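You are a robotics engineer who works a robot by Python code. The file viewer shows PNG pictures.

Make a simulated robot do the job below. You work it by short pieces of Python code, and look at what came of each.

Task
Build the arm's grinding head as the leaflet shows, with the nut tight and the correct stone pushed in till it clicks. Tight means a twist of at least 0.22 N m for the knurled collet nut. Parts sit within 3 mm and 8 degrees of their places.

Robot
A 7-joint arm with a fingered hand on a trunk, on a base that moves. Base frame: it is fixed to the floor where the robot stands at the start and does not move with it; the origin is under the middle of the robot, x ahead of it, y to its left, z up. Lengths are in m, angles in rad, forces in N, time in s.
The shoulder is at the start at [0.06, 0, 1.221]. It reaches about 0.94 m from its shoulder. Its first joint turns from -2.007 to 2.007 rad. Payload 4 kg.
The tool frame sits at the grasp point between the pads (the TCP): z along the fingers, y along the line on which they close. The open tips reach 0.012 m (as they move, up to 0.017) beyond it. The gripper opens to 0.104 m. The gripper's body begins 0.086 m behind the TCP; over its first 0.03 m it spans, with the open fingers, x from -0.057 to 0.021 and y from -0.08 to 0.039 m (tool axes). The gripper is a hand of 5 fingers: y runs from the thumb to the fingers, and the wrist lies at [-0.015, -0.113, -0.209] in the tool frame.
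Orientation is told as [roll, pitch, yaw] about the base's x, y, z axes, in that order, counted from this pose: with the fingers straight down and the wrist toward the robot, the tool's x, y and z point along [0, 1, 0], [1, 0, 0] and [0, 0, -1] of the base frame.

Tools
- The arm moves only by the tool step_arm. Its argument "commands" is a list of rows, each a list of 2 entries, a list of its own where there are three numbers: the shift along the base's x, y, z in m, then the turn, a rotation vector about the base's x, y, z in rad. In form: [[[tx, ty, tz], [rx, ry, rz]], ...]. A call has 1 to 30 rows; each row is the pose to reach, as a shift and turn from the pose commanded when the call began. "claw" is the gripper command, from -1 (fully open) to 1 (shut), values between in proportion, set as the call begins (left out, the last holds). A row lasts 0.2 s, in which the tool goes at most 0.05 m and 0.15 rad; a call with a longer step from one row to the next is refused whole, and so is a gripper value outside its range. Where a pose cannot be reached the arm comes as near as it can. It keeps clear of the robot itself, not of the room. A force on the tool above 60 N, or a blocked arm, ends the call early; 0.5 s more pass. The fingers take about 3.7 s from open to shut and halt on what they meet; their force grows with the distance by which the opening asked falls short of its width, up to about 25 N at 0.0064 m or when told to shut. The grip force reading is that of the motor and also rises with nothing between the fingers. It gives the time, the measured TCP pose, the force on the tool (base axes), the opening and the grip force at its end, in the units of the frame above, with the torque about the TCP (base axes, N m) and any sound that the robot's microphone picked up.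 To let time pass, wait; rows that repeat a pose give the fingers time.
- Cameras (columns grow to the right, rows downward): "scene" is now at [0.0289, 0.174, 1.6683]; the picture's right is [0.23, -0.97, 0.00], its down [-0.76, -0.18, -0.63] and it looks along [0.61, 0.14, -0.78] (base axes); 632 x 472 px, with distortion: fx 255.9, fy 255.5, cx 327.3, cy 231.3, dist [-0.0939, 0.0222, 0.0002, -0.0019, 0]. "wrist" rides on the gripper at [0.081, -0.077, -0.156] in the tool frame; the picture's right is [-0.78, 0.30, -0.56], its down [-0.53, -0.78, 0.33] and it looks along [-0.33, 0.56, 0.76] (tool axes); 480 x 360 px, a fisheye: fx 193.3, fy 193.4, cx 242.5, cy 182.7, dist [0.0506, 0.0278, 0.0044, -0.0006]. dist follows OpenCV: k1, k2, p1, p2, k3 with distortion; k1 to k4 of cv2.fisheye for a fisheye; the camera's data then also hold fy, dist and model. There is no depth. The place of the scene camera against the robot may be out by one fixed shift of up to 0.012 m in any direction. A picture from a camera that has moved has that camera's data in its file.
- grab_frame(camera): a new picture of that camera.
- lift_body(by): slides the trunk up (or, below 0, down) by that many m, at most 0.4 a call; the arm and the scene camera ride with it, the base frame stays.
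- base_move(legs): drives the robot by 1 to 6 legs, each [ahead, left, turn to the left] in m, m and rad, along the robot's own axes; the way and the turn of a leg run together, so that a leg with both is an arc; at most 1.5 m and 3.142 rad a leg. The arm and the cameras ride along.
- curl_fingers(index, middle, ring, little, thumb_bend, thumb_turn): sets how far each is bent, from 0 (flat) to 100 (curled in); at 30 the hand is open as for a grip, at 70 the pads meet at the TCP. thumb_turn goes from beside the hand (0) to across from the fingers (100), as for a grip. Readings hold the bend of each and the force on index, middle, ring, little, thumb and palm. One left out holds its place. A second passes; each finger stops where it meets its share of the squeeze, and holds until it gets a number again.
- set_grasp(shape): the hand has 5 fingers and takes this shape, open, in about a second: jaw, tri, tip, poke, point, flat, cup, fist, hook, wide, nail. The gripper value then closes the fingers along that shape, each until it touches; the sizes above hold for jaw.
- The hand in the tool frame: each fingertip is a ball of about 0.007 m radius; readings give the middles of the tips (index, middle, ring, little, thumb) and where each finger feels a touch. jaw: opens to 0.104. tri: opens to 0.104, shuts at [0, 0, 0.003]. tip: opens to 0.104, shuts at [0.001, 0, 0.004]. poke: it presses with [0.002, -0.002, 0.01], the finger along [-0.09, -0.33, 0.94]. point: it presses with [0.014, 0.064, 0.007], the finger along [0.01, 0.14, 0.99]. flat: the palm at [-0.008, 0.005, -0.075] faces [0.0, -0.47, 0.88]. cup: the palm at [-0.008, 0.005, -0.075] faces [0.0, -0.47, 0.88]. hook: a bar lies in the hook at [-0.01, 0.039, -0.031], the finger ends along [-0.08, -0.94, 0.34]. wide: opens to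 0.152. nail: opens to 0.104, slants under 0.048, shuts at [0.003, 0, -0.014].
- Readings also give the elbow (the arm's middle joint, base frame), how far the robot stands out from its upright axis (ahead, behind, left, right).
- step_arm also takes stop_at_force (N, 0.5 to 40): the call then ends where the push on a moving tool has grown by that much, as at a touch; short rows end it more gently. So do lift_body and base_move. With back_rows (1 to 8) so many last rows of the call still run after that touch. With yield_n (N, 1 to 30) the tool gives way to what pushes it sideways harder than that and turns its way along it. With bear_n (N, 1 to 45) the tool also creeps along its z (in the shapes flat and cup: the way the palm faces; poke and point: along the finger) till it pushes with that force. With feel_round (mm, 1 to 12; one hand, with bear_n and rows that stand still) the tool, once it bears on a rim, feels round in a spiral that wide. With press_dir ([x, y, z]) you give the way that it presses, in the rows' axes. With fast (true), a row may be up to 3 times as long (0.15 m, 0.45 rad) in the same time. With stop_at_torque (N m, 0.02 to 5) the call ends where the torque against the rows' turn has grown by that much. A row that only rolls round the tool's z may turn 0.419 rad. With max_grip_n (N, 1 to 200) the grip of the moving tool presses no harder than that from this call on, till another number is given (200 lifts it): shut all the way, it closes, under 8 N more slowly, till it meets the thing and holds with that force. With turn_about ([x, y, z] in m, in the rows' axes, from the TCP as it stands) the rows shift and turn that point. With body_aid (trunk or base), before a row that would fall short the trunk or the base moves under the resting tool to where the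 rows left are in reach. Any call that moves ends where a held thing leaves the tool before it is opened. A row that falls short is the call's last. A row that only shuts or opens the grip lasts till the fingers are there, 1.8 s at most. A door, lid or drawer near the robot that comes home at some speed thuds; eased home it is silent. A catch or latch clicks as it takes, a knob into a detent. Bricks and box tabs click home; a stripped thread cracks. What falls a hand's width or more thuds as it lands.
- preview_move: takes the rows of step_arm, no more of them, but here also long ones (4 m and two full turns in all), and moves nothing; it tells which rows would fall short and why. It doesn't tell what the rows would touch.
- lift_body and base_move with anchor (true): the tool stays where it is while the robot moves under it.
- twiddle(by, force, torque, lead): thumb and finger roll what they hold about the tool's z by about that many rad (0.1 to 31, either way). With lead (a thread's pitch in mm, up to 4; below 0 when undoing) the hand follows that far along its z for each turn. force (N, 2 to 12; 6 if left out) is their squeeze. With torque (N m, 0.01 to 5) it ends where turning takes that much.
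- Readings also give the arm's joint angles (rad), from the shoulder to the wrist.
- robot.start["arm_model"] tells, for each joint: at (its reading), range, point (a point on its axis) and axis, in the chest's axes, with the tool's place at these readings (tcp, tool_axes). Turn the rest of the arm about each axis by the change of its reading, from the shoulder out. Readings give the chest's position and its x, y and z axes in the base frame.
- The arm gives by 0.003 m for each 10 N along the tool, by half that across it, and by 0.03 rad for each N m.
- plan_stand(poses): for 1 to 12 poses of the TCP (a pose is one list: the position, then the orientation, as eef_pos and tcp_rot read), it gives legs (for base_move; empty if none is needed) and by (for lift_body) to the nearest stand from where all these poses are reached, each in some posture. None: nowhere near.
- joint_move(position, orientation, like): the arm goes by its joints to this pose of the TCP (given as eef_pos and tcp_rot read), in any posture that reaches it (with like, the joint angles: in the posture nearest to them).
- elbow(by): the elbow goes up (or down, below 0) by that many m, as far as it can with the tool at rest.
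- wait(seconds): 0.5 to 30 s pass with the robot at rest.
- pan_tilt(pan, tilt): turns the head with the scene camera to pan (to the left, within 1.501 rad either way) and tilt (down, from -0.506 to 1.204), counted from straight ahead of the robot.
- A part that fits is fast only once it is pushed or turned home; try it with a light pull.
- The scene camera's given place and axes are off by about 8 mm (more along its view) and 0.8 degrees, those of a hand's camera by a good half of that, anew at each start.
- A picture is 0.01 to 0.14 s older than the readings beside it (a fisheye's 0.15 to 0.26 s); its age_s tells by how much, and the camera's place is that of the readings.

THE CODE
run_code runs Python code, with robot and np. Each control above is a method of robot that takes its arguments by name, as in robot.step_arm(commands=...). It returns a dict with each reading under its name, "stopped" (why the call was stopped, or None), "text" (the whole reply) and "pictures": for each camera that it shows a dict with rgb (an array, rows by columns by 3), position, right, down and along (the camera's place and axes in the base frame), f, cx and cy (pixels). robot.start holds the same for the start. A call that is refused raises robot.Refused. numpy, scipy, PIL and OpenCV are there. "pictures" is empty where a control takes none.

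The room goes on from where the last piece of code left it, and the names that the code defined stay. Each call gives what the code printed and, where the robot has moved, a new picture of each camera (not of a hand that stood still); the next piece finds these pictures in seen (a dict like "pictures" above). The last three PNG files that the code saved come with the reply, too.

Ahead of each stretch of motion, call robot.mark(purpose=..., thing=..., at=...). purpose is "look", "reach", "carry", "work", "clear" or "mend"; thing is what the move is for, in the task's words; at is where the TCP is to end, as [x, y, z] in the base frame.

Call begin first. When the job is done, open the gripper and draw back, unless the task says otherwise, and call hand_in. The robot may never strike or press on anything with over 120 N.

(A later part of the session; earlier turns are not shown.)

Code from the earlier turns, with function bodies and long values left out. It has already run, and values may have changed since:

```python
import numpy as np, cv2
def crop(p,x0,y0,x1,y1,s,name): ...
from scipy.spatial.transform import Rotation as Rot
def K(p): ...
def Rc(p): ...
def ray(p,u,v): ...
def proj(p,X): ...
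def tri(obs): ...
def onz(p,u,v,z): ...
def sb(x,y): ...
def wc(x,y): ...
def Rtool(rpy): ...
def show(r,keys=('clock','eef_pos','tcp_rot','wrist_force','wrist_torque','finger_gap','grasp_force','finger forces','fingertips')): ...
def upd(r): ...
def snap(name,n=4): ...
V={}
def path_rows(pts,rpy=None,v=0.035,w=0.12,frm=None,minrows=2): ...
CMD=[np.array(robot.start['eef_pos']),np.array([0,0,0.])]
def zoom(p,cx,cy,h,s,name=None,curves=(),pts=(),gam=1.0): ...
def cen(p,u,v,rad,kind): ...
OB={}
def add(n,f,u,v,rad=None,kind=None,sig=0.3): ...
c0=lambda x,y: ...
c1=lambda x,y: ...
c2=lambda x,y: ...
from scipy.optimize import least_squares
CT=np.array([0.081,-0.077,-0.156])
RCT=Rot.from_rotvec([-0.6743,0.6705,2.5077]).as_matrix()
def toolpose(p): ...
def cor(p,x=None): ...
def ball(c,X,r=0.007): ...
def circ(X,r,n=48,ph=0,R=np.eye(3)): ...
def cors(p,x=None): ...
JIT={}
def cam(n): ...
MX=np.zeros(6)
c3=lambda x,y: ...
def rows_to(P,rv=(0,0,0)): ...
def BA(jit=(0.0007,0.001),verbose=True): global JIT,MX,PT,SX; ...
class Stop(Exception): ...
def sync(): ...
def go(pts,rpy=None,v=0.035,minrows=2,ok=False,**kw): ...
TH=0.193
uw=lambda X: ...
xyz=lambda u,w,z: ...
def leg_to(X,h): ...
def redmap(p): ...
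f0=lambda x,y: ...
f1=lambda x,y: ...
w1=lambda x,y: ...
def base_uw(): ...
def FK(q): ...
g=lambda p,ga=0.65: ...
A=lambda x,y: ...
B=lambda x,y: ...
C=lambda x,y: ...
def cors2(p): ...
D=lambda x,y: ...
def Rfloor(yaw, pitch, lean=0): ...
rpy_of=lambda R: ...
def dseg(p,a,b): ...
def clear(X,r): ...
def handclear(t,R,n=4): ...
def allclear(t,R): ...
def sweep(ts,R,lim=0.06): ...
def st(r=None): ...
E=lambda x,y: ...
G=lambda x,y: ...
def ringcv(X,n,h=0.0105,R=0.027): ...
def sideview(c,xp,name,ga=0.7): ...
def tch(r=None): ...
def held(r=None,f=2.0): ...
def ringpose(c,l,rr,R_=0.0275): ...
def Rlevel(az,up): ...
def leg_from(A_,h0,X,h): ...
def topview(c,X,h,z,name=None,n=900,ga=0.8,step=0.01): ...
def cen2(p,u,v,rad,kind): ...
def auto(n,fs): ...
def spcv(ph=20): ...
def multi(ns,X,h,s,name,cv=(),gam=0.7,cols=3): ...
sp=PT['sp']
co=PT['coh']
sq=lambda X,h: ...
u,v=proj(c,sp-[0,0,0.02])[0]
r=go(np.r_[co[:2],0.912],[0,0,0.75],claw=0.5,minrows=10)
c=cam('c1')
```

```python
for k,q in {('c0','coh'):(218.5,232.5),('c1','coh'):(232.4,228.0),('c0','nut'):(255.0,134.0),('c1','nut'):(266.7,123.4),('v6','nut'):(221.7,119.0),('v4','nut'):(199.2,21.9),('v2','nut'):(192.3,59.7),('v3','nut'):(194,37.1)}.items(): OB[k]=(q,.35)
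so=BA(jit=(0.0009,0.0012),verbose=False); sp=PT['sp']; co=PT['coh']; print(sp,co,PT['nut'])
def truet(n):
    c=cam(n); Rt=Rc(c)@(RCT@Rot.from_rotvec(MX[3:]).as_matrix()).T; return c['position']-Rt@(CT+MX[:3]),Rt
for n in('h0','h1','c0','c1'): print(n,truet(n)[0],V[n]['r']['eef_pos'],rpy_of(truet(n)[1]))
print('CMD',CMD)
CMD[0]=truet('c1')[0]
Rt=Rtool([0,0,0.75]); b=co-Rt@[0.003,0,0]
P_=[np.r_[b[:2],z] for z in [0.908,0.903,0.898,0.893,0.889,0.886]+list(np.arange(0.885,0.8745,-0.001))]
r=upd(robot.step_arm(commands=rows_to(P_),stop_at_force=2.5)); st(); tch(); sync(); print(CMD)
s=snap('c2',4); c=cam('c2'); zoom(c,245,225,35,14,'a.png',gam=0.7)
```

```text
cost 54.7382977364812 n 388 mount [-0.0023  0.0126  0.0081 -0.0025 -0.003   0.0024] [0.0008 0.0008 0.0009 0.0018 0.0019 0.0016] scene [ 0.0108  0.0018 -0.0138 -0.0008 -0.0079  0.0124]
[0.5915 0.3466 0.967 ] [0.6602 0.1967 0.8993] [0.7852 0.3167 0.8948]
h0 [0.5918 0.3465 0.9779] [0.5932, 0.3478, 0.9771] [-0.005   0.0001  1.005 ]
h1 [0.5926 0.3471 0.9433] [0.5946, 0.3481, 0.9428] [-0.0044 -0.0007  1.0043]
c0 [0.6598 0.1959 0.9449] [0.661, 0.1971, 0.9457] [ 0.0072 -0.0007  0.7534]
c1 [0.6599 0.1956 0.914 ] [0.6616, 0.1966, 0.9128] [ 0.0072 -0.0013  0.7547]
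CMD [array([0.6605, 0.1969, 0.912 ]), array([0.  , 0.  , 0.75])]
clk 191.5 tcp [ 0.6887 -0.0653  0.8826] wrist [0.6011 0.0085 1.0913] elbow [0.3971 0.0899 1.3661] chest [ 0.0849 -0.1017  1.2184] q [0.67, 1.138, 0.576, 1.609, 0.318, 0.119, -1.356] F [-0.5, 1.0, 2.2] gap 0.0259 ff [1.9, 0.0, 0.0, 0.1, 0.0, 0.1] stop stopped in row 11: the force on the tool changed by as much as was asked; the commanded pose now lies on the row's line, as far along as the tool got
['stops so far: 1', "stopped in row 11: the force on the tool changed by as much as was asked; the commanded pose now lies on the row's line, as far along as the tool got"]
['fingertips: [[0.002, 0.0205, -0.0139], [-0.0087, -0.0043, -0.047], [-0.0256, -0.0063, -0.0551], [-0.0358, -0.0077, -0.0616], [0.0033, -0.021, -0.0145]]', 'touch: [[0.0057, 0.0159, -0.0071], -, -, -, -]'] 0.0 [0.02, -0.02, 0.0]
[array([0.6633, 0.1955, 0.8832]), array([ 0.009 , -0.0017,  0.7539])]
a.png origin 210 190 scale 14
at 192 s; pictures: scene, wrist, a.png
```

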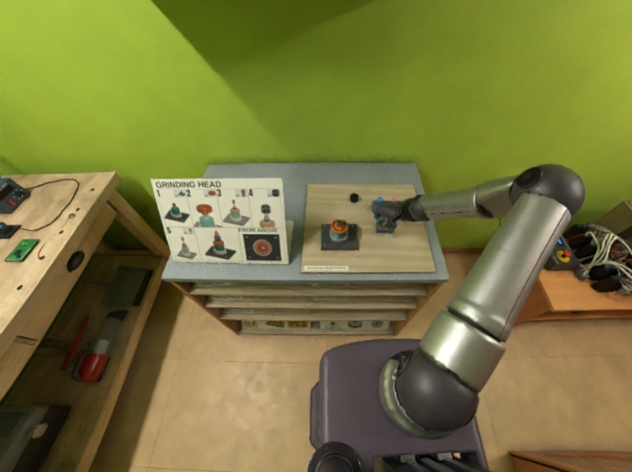

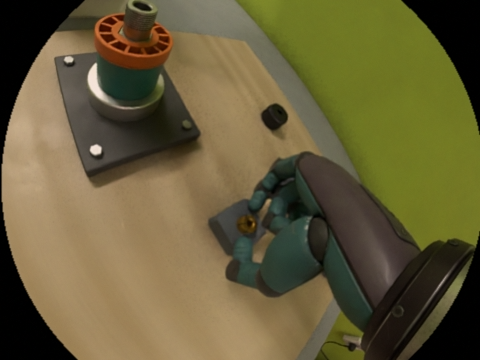

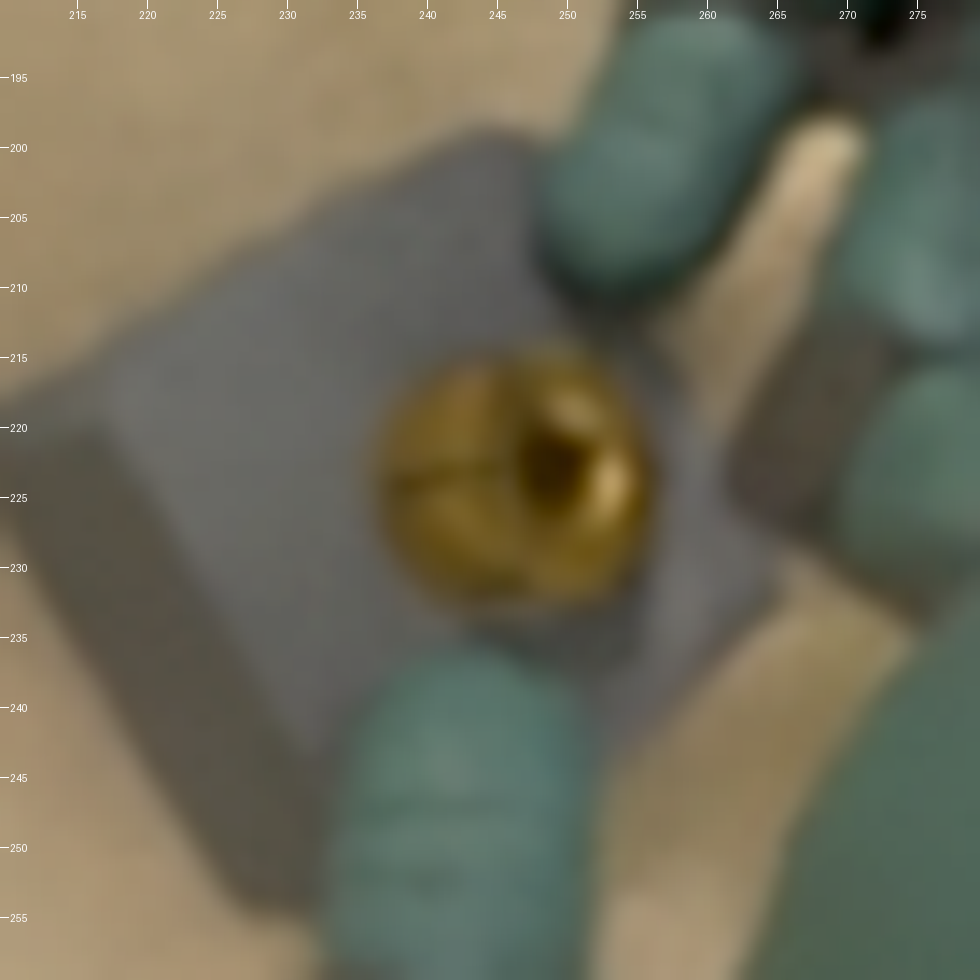

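```python
X=onz(c,249.2,223,0.8993); d=c['Rt'].T@(X-c['t']); print(d)
tg=CMD[0]+c['Rt']@[np.clip(d[0]-0.003,-0.0015,0.0015),np.clip(d[1],-0.0015,0.0015),0]
r=go(tg,claw=1,max_grip_n=4,minrows=2,ok=True); st(); tch()
s=snap('c3',4); c=cam('c3'); zoom(c,245,225,35,14,'a.png',gam=0.7); print(c['t'])
```

```text
[ 0.002   0.0001 -0.0159]
clk 193.4 tcp [ 0.6891 -0.0656  0.8825] wrist [0.6017 0.0085 1.0912] elbow [0.3924 0.0907 1.3662] chest [ 0.0849 -0.1018  1.2184] q [0.67, 1.14, 0.576, 1.607, 0.318, 0.119, -1.356] F [0.3, 0.5, 3.0] gap 0.0115 ff [5.8, 0.0, 0.0, 0.0, 3.6, 0.1] stop None
['stops so far: 1']
['fingertips: [[0.0034, 0.0112, -0.0144], [-0.0081, -0.0039, -0.0555], [-0.0234, -0.0061, -0.0614], [-0.0363, -0.0076, -0.0673], [0.0031, -0.0153, -0.0153]]', 'touch: [[0.0042, 0.0101, -0.0108], -, -, -, [0.0035, -0.0088, -0.015]]'] 4.1 [0.04, -0.05, 0.01]
a.png origin 210 190 scale 14
[0.6636 0.1956 0.8833]
at 193 s; pictures: scene, wrist, a.png
```

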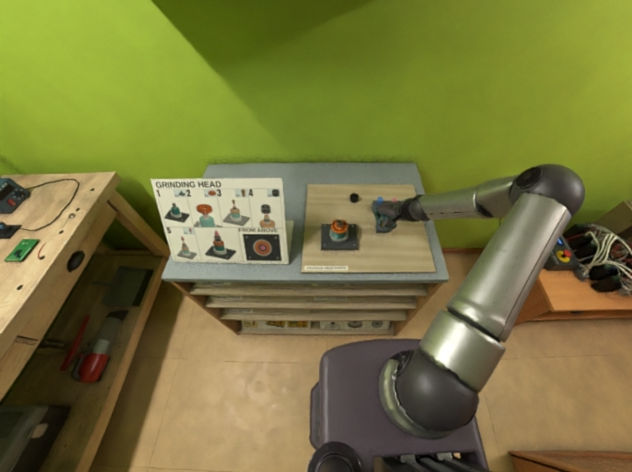

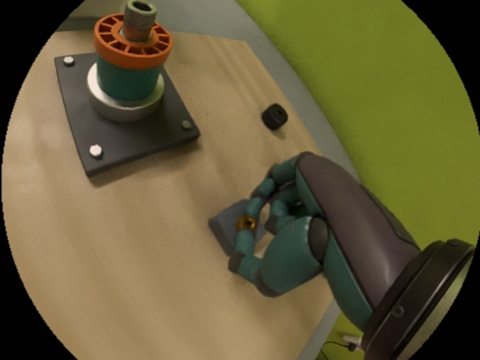

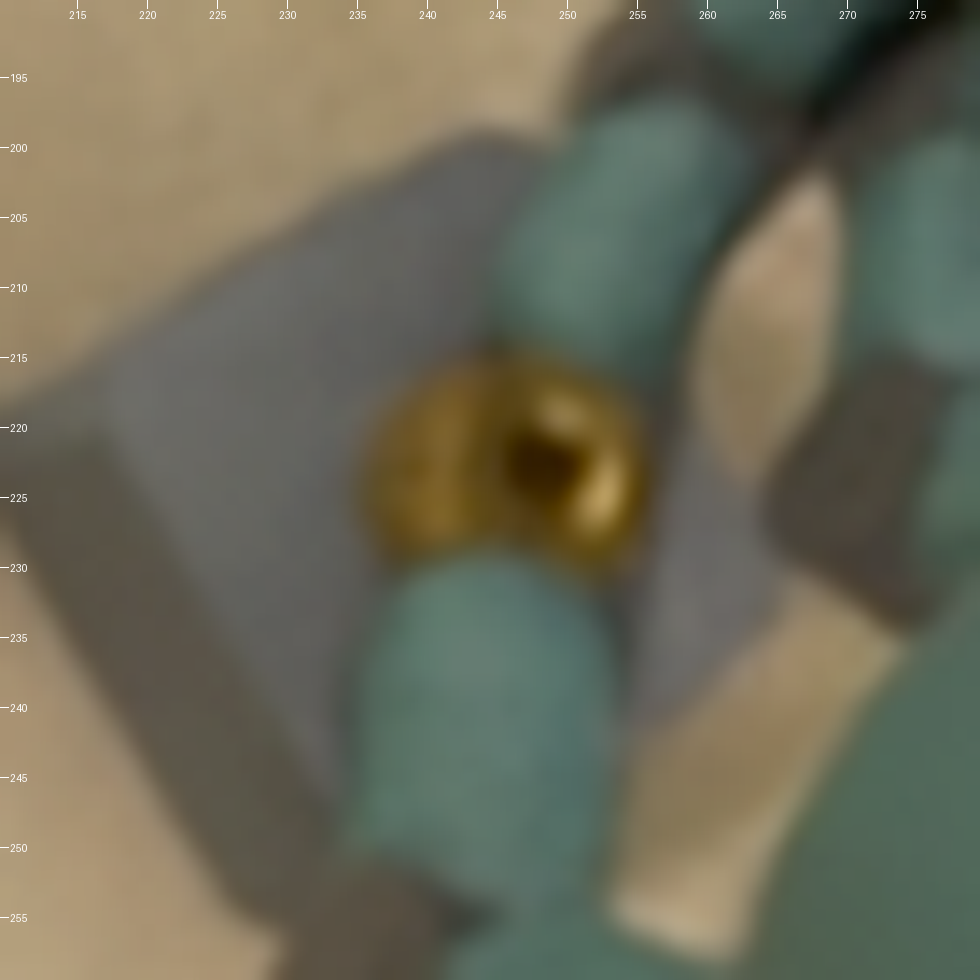

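```python
robot.mark(purpose='carry',thing='brass collet',at=[float(sp[0]),float(sp[1]),0.96])
r=go(CMD[0]+[0,0,0.024],v=0.006); st(); tch()
s=snap('c4',4); c=cam('c4'); print(c['t'])
def colcv(c,top,ax=(0,0,1),L=0.027):
    ax=np.array(ax,float); ax/=np.linalg.norm(ax); a=np.cross([0,1,0],ax); a/=np.linalg.norm(a); M=c['Rt']@np.array([a,np.cross(ax,a),ax]).T; T=c['t']+c['Rt']@np.array(top)
    return [(circ(T,0.0075,R=M),'cyan'),(circ(T+0.01*M[:,2],0.008,R=M),'yellow'),(circ(T+L*M[:,2],0.005,R=M),'white')]
zoom(c,240,225,25,20,'a.png',colcv(c,[0.003,-0.001,-0.0168]),gam=0.7)
```

```text
clk 195.0 tcp [ 0.688  -0.0659  0.9066] wrist [0.6009 0.008  1.1155] elbow [0.3872 0.0879 1.3857] chest [ 0.085  -0.1017  1.2184] q [0.663, 1.075, 0.569, 1.63, 0.326, 0.148, -1.325] F [-0.5, -0.8, 0.1] gap 0.0111 ff [3.5, 0.0, 0.0, 0.1, 3.5, 0.0] stop None
['stops so far: 1']
['fingertips: [[0.003, 0.0123, -0.0127], [-0.0081, -0.0039, -0.0555], [-0.0234, -0.0061, -0.0614], [-0.0363, -0.0076, -0.0673], [0.0031, -0.0153, -0.0153]]', 'touch: [[0.0037, 0.0081, -0.0138], -, -, -, [0.0034, -0.0088, -0.015]]'] 3.7 [0.03, -0.02, 0.0]
[0.6619 0.1938 0.9069]
a.png origin 215 200 scale 20
at 195 s; pictures: scene, wrist, a.png
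```

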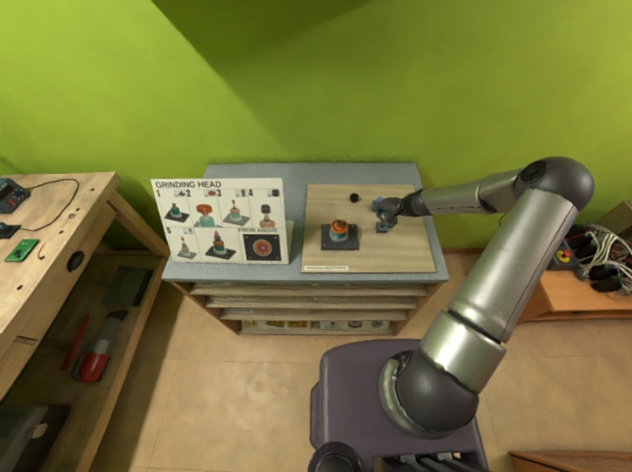

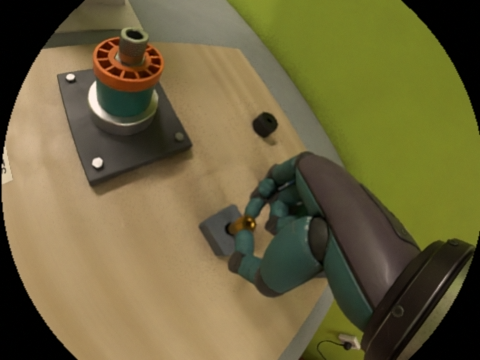

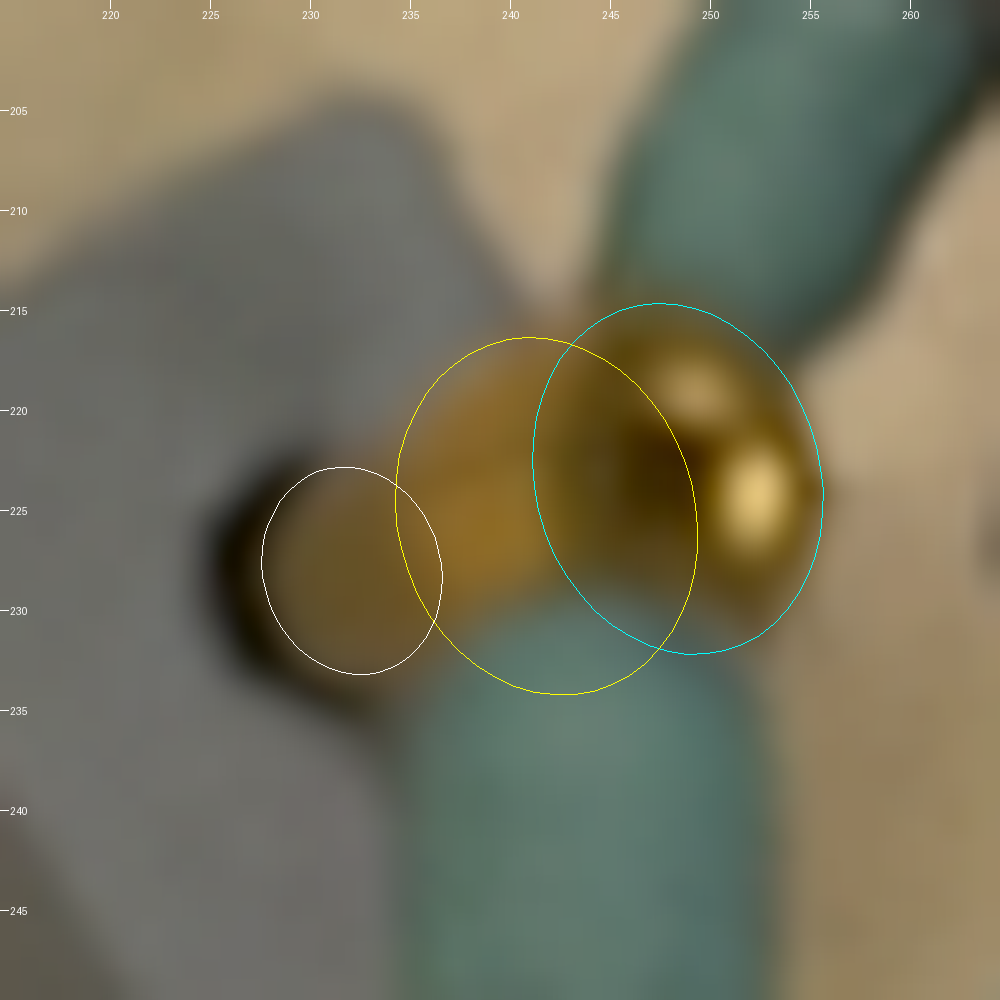

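```python
def reloc(n,fs=('s1','s2','s3','s4'),extra=()):
    c=cor(V[n]['wrist']); ob=list(extra)
    for f in fs:
        X=PT[f]; u,v=proj(c,X)[0]; sc=200/np.linalg.norm(X-c['position']); q=cen2(V[n]['wrist'],u,v,(0.0085 if f=='sp' else 0.0066)*sc,'d' if f=='sp' else 'b')
        if np.hypot(q[0]-u,q[1]-v)<3.5: ob.append((X,q))
    def res(j):
        cc=cor(V[n]['wrist'],MX+j); return np.r_[np.ravel([(proj(cc,X)[0]-q)/0.3 for X,q in ob]),j[:3]/0.0009,j[3:]/0.001]
    so=least_squares(res,np.zeros(6),x_scale=0.001,loss='soft_l1'); JIT[n]=so.x; print('reloc',n,len(ob),so.x,round(so.cost,1)); return truet(n)
t,_=reloc('c4',('sp','s1','s2','s3')); print(t,CMD[0]); CMD[0]=t; CMD[1]=np.array([0.007,-0.001,0.754])
Rt=Rtool([0,0,0.75]); tg=np.r_[sp[:2],0.981]-Rt@[0.003,-0.0013,0]
r=go([np.r_[CMD[0][:2],1.005],np.r_[tg[:2],1.005],tg],[0,0,0.75],v=0.02); st(); tch()
s=snap('c5',4); t,_=reloc('c5',('s1','s2','s4')); print(t,tg); c=cam('c5'); c['t'],c['Rt']=truet('c5')
zoom(c,237,227,25,20,'a.png',colcv(c,[0.003,-0.001,-0.0168])+[(circ(sp,0.006),'red'),(circ(sp,0.01),'red')],gam=0.7)
```

```text
reloc c4 4 [-0.0002  0.0003 -0.0003 -0.0001  0.0001 -0.0002] 8.5
[0.6623 0.1938 0.9071] [0.664  0.1948 0.9072]
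clk 198.9 tcp [ 0.6517 -0.2271  0.9812] wrist [ 0.5625 -0.1563  1.1903] elbow [ 0.379  -0.0463  1.4693] chest [ 0.085  -0.1025  1.2184] q [0.251, 0.768, 0.463, 1.854, 0.421, -0.005, -0.963] F [0.8, -0.2, -0.2] gap 0.0105 ff [3.7, 0.0, 0.0, 0.0, 3.8, 0.0] stop None
['stops so far: 1']
['fingertips: [[0.003, 0.0123, -0.0127], [-0.0092, -0.0025, -0.0548], [-0.0252, -0.0064, -0.0621], [-0.0367, -0.0051, -0.0679], [0.0022, -0.0147, -0.0153]]', 'touch: [[0.0029, 0.0076, -0.0133], -, -, -, [0.0033, -0.0095, -0.0154]]'] 3.4 [-0.01, -0.01, -0.01]
reloc c5 3 [-0.0003 -0.0003 -0.0008 -0.0001  0.0001 -0.    ] 1.2
[0.5948 0.3474 0.9811] [0.5945 0.3452 0.981 ]
a.png origin 212 202 scale 20
at 199 s; pictures: scene, wrist, a.png
```

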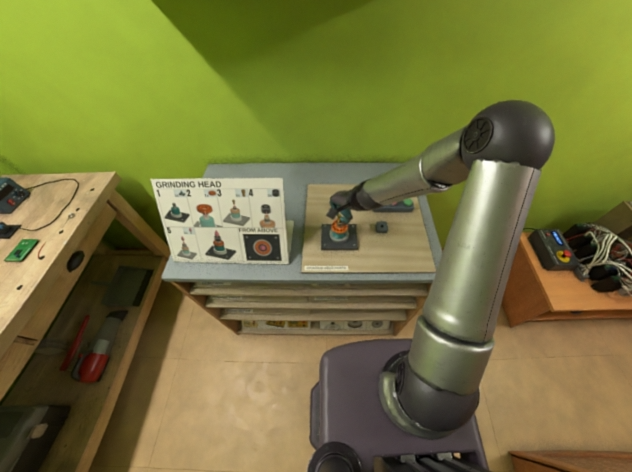

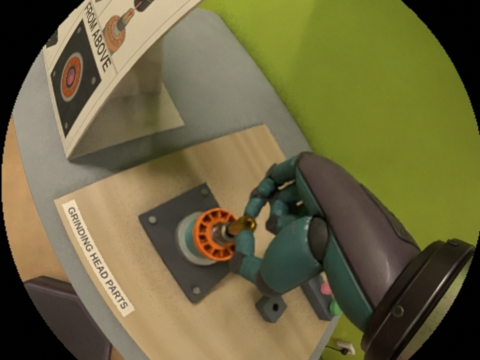

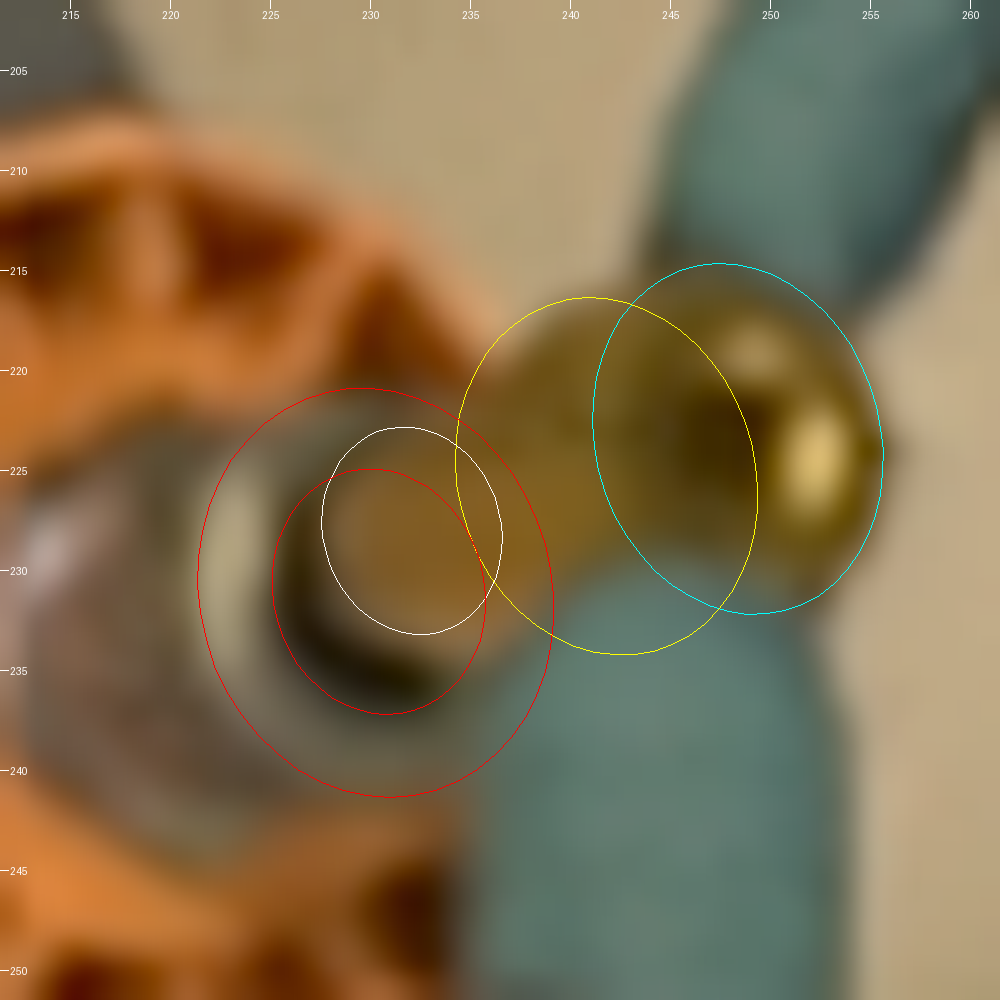

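```python
Bm=onz(c,232.6,228.5,c['t'][2]-0.0102); d=sp-Bm; print(d)
b=CMD[0]+np.r_[d[:2],0]
P_=[np.r_[b[:2],z] for z in [0.9805,0.9795]+list(np.arange(0.9785,0.9565,-0.001))]
r=upd(robot.step_arm(commands=rows_to(P_),stop_at_force=2)); st(); tch(); sync(); print(CMD[0])
s=snap('c6',4); t,_=reloc('c6',('s1','s2','s4')); print(t); c=cam('c6'); c['t'],c['Rt']=truet('c6')
zoom(c,240,227,25,20,'a.png',[(circ(sp,0.01),'red'),(circ(sp+[0,0,0.01],0.0075),'cyan')],gam=0.7)
```

```text
[-0.0009 -0.0018 -0.0039]
clk 204.0 tcp [ 0.6504 -0.2254  0.9614] wrist [ 0.5615 -0.1543  1.1705] elbow [ 0.3958 -0.0333  1.4574] chest [ 0.0851 -0.1026  1.2184] q [0.279, 0.826, 0.489, 1.854, 0.394, -0.049, -0.977] F [-0.7, 0.0, -0.4] gap 0.011 ff [5.4, 0.0, 0.0, 0.0, 4.6, 0.0] stop stopped in row 23: the force on the tool changed by as much as was asked; the commanded pose now lies on the row's line, as far along as the tool got
['stops so far: 1', "stopped in row 23: the force on the tool changed by as much as was asked; the commanded pose now lies on the row's line, as far along as the tool got"]
['fingertips: [[0.0032, 0.0123, -0.0136], [-0.0092, -0.0025, -0.0548], [-0.0252, -0.0064, -0.0621], [-0.0367, -0.0051, -0.0679], [0.0011, -0.0138, -0.015]]', 'touch: [[0.0027, 0.0074, -0.0114], -, -, -, [0.0033, -0.0073, -0.0149]]'] 3.6 [0.01, 0.01, 0.03]
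[0.5947 0.3448 0.9614]
reloc c6 3 [ 0.0007 -0.0003  0.0007  0.0001 -0.0003 -0.0002] 2.3
[0.5938 0.3447 0.9607]
a.png origin 215 202 scale 20
at 204 s; pictures: scene, wrist, a.png
```

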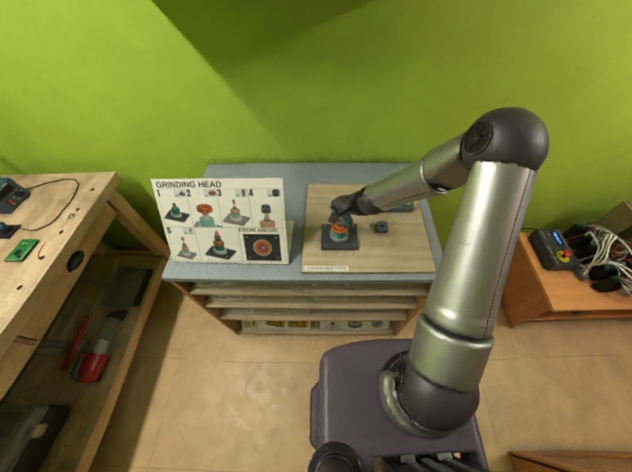

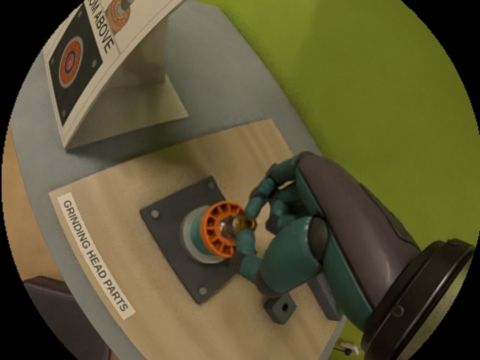

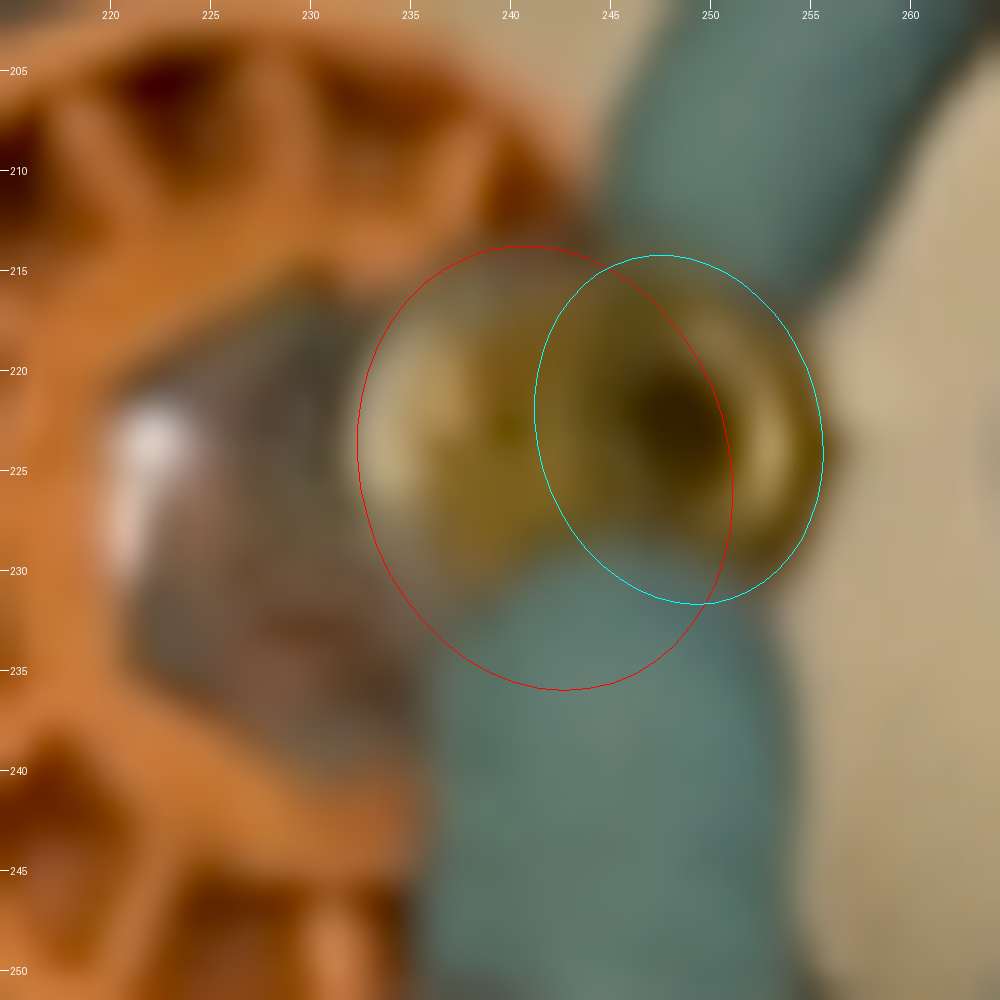

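```python
CMD[0]=t.copy(); nu=PT['nut']
robot.mark(purpose='clear',thing='brass collet',at=[float(sp[0]),float(sp[1]),1.0])
r=upd(robot.step_arm(commands=[[[0,0,0.0002],[0,0,0]]]*2,claw=0.4)); st()
s=snap('c7',2); c=cam('c7'); zoom(c,240,227,25,20,'b.png',gam=0.7)
robot.mark(purpose='reach',thing='knurled collet nut',at=[float(nu[0]),float(nu[1]),0.886])
r=go([np.r_[CMD[0][:2],1.01],np.r_[nu[:2],0.99],np.r_[nu[:2],0.93]],[0,0,0.5],v=0.03,claw=-0.6); st()
r=upd(robot.set_grasp(shape='tip'))
s=snap('n0',4); t,_=reloc('n0',('s1','s3','s4')); print(t); c=cam('n0')
u,v=proj(c,sp)[0]; print(u,v); zoom(c,u,min(v,325),35,14,'a.png',[(circ(sp,0.01),'red'),(circ(sp+[0,0,0.01],0.0075),'cyan')])
u,v=proj(c,nu-[0,0,0.01])[0]; zoom(c,u,v,25,20,'c.png',[(circ(nu,0.012),'cyan'),(circ(nu,0.003),'cyan'),(circ(np.r_[nu[:2],0.8702],0.0145),'yellow')],gam=0.45)
```

```text
clk 205.5 tcp [ 0.6503 -0.2254  0.9614] wrist [ 0.5611 -0.1546  1.1705] elbow [ 0.3958 -0.0333  1.4574] chest [ 0.0849 -0.1025  1.2184] q [0.278, 0.826, 0.489, 1.854, 0.394, -0.051, -0.977] F [0.2, -0.3, 0.0] gap 0.032 ff [0.1, 0.1, 0.0, 0.0, 0.0, 0.0] stop None
['stops so far: 1']
b.png origin 215 202 scale 20
clk 208.7 tcp [ 0.8321 -0.1602  0.93  ] wrist [ 0.7293 -0.1121  1.1393] elbow [ 0.4583 -0.0904  1.3674] chest [ 0.086  -0.1026  1.2181] q [0.045, 1.131, 0.094, 1.145, 0.421, 0.272, -0.703] F [-0.6, -0.2, -0.8] gap 0.0796 ff [0.1, 0.0, 0.0, 0.0, 0.0, 0.1] stop None
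['stops so far: 1']
numpy/_core/fromnumeric.py:3860: RuntimeWarning: Mean of empty slice.
  return _methods._mean(a, axis=axis, dtype=dtype,
numpy/_core/_methods.py:144: RuntimeWarning: invalid value encountered in scalar divide
  ret = ret.dtype.type(ret / rcount)
reloc n0 2 [ 0.0005  0.0009  0.0013  0.0003 -0.      0.    ] 1.8
[0.7852 0.3181 0.9307]
-34.87306482600093 385.97987716403645
a.png origin -70 290 scale 14
c.png origin 194 209 scale 20
at 210 s; pictures: scene, wrist, b.png, a.png, c.png
```

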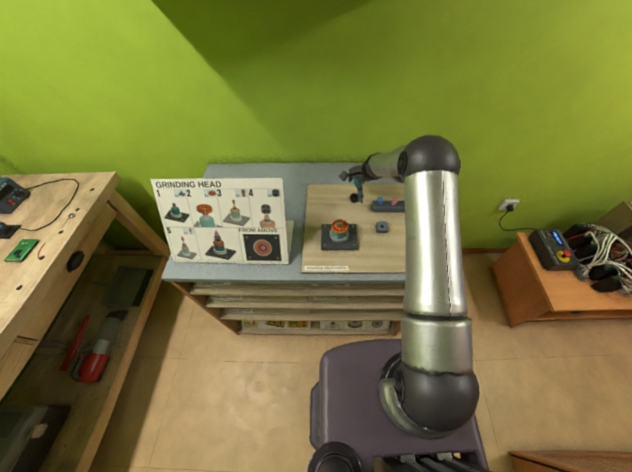

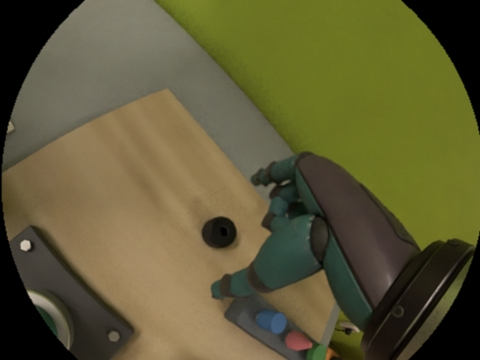

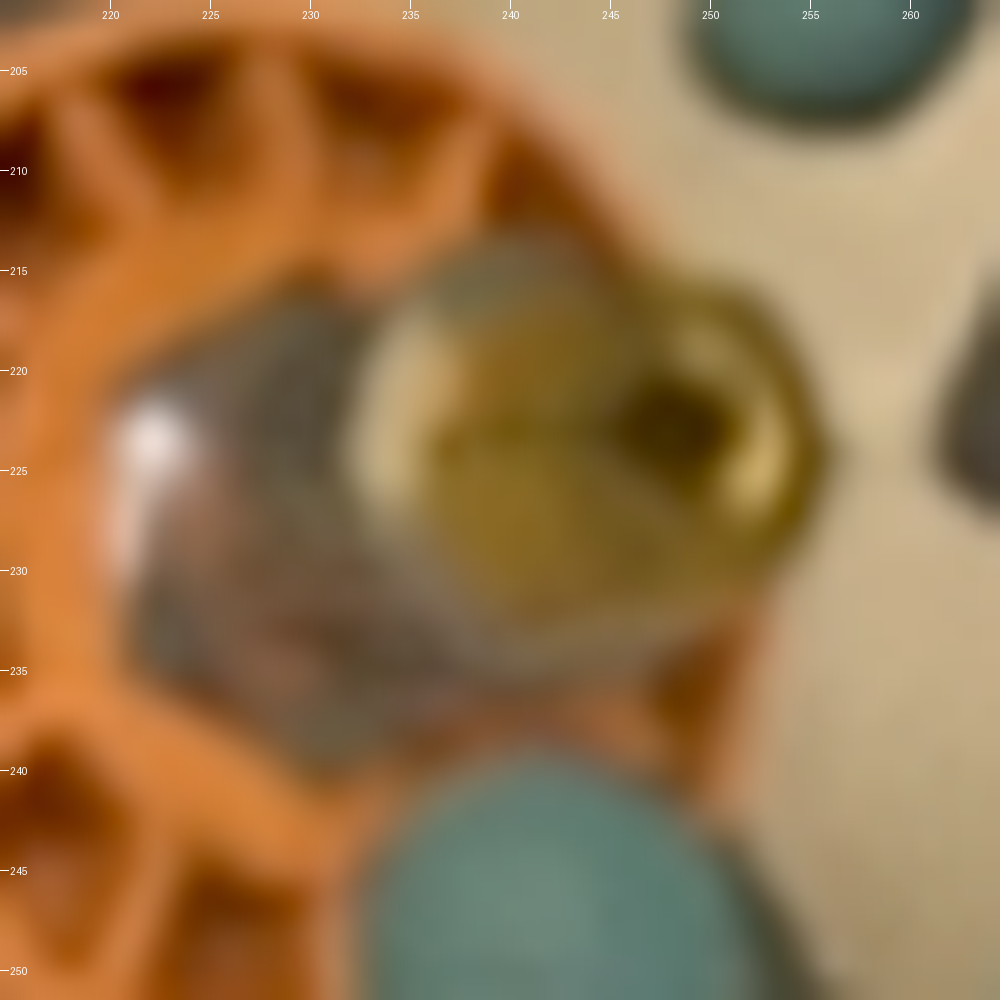

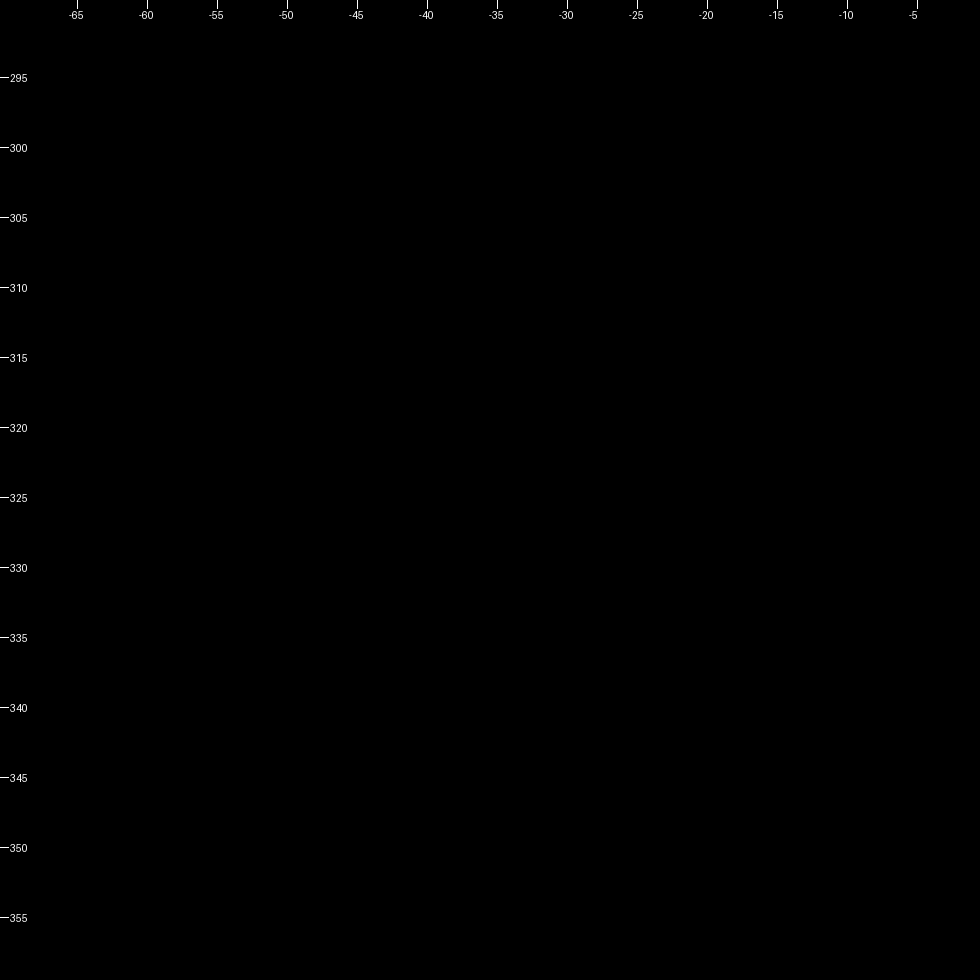

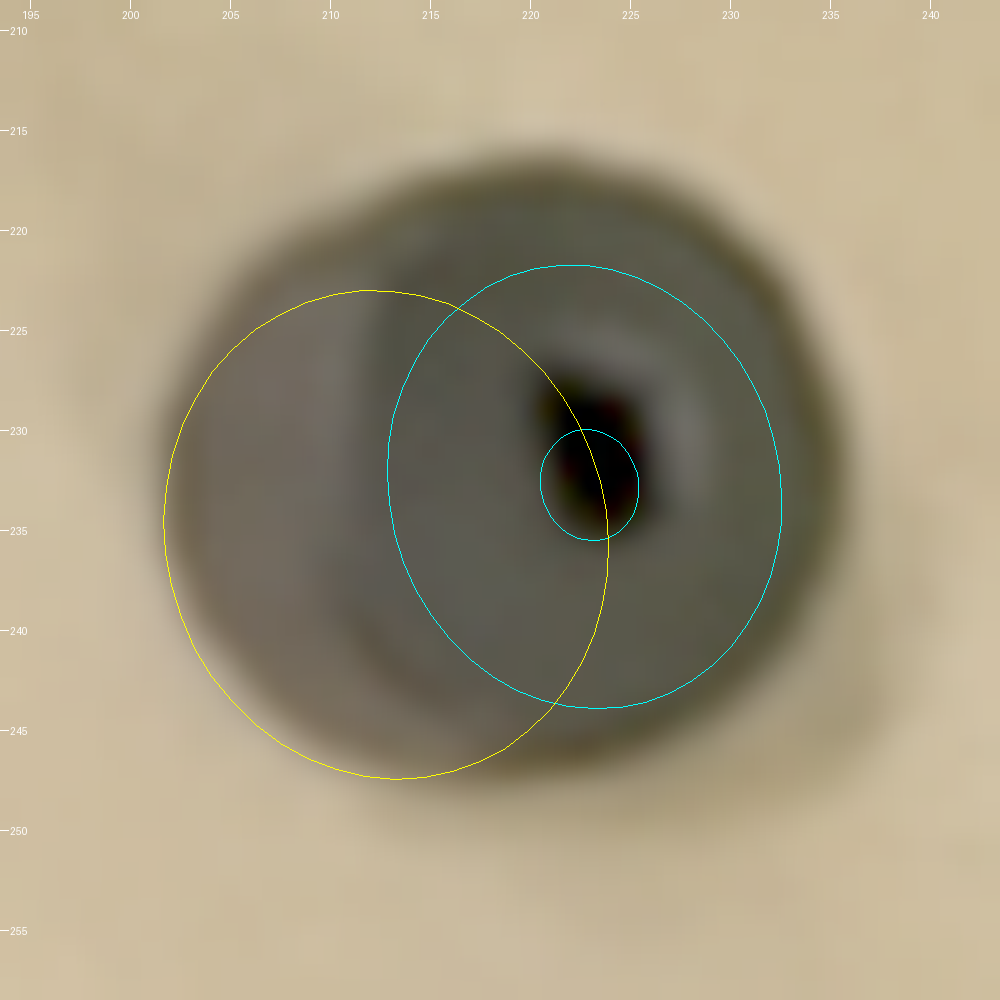

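```python
X=onz(c,223.0,231.2,0.8948); print(X); CMD[0]=t.copy()
tg=np.r_[X[:2],0.8855]-Rtool([0,0,0.5])@[0.0005,0,0]
r=go(tg,[0,0,0.5],claw=0.15,minrows=11); st(); tch()
s=snap('n1',4); c=cam('n1'); print(c['t'],rpy_of(c['Rt']))
def nutcv(c,bot,ax=(0,0,1)):
    ax=np.array(ax,float); ax/=np.linalg.norm(ax); a=np.cross([0,1,0],ax); a/=np.linalg.norm(a); M=c['Rt']@np.array([a,np.cross(ax,a),ax]).T; T=c['t']+c['Rt']@np.array(bot)
    return [(circ(T,0.0155,R=M),'yellow'),(circ(T-0.025*M[:,2],0.0138,R=M),'cyan'),(circ(T-0.0246*M[:,2],0.0035,R=M),'cyan')]
zoom(c,238,227,25,20,'a.png',nutcv(c,[0.0005,0,0.0153]),gam=0.45)
```

```text
[0.7862 0.3181 0.8948]
clk 212.1 tcp [ 0.8342 -0.1605  0.8868] wrist [ 0.7314 -0.1124  1.0961] elbow [ 0.473  -0.0861  1.3337] chest [ 0.0861 -0.1025  1.2181] q [0.066, 1.23, 0.131, 1.098, 0.41, 0.222, -0.733] F [0.0, -0.3, -0.3] gap 0.0441 ff [0.0, 0.1, 0.0, 0.0, 0.0, 0.0] stop None
['stops so far: 1']
['fingertips: [[0.0001, 0.0292, 0.0042], [-0.009, -0.0043, -0.0474], [-0.0255, -0.0066, -0.0554], [-0.0378, -0.0086, -0.0618], [0.0, -0.0302, 0.0028]]'] 0.0 [-0.01, 0.0, -0.02]
[0.7863 0.3164 0.8865] [-0.001   0.0015  0.5042]
a.png origin 213 202 scale 20
at 212 s; pictures: scene, wrist, a.png
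```

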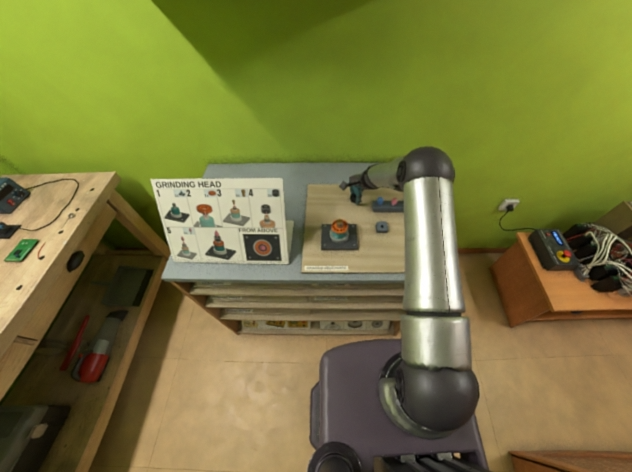

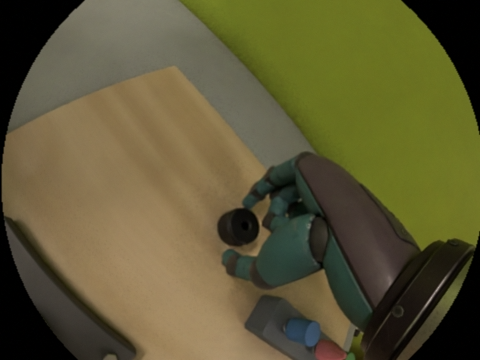

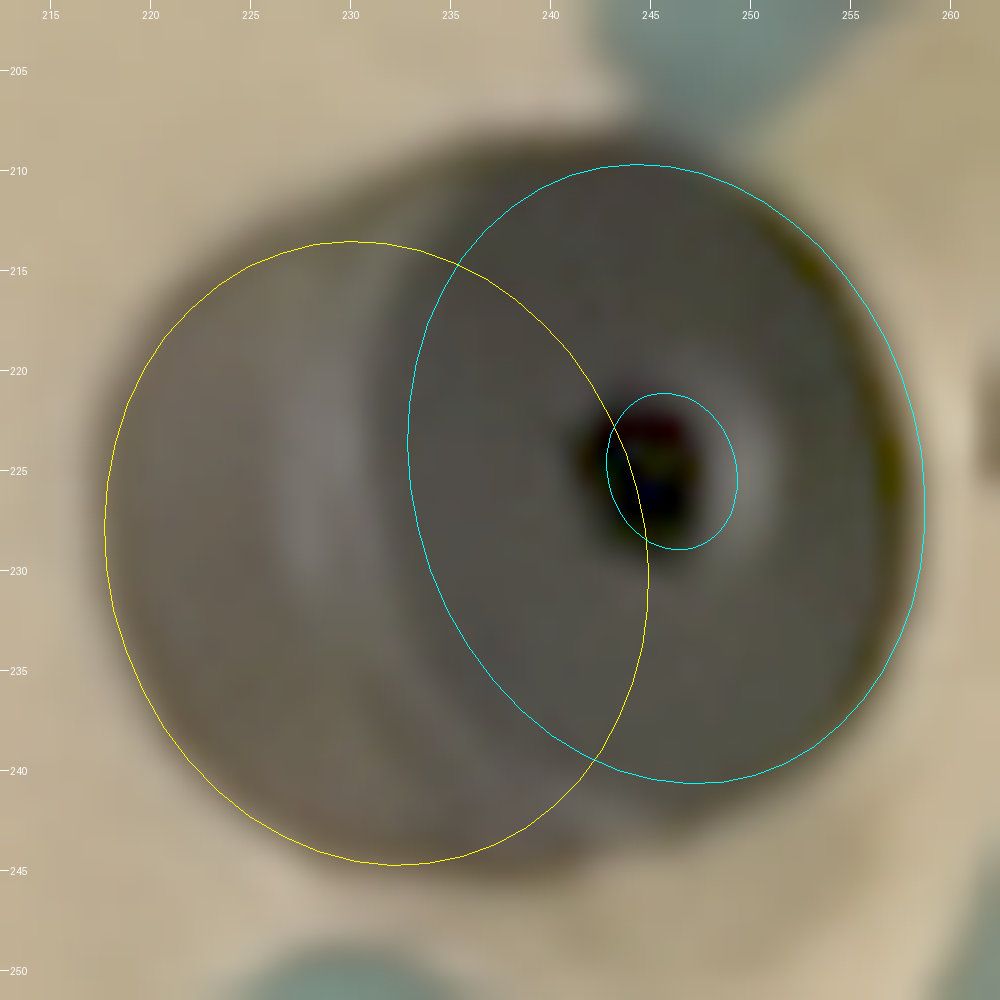

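```python
r=go(CMD[0]-[0,0,0.0005],claw=1,max_grip_n=5,minrows=2,ok=True); st(); tch()
s=snap('n2',4); c=cam('n2'); print(c['t']); zoom(c,238,227,25,20,'a.png',nutcv(c,[0.0005,0,0.016]),gam=0.45)
held()
robot.mark(purpose='carry',thing='knurled collet nut',at=[float(sp[0]),float(sp[1]),0.98])
r=go(CMD[0]+[0,0,0.015],v=0.008); st(); tch()
s=snap('n3',4); c=cam('n3'); zoom(c,238,227,25,20,'b.png',nutcv(c,[0.0005,0,0.016]),gam=0.45)
```

```text
clk 213.9 tcp [ 0.8348 -0.1605  0.8839] wrist [ 0.732  -0.1123  1.0932] elbow [ 0.4726 -0.0849  1.3315] chest [ 0.0861 -0.1027  1.2181] q [0.066, 1.234, 0.133, 1.096, 0.41, 0.222, -0.735] F [0.5, 0.3, -0.9] gap 0.029 ff [4.9, 0.1, 0.0, 0.0, 4.5, 0.0] stop None
['stops so far: 1']
['fingertips: [[-0.0007, 0.0214, 0.0042], [-0.0088, -0.0032, -0.0549], [-0.0251, -0.0067, -0.0625], [-0.0361, -0.008, -0.0683], [0.0005, -0.0222, 0.0034]]', 'touch: [[0.0004, 0.0161, 0.0031], -, -, -, [-0.0009, -0.0154, 0.0023]]'] 4.6 [0.0, -0.01, -0.01]
[0.788  0.3173 0.8841]
a.png origin 213 202 scale 20
clk 215.0 tcp [ 0.8346 -0.1605  0.8989] wrist [ 0.7318 -0.1124  1.1082] elbow [ 0.4692 -0.0873  1.3492] chest [ 0.0862 -0.1026  1.2181] q [0.061, 1.203, 0.122, 1.11, 0.408, 0.237, -0.721] F [1.2, 0.0, -0.4] gap 0.0288 ff [4.8, 0.0, 0.0, 0.0, 4.7, 0.1] stop None
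['stops so far: 1']
['fingertips: [[-0.0007, 0.0214, 0.0042], [-0.0088, -0.003, -0.0568], [-0.0248, -0.0057, -0.0641], [-0.0374, -0.006, -0.0692], [-0.0004, -0.0233, 0.0029]]', 'touch: [[0.0005, 0.0161, 0.0032], -, -, -, [-0.0007, -0.0166, 0.0034]]'] 4.8 [0.01, 0.03, 0.01]
b.png origin 213 202 scale 20
at 215 s; pictures: scene, wrist, a.png, b.png
```

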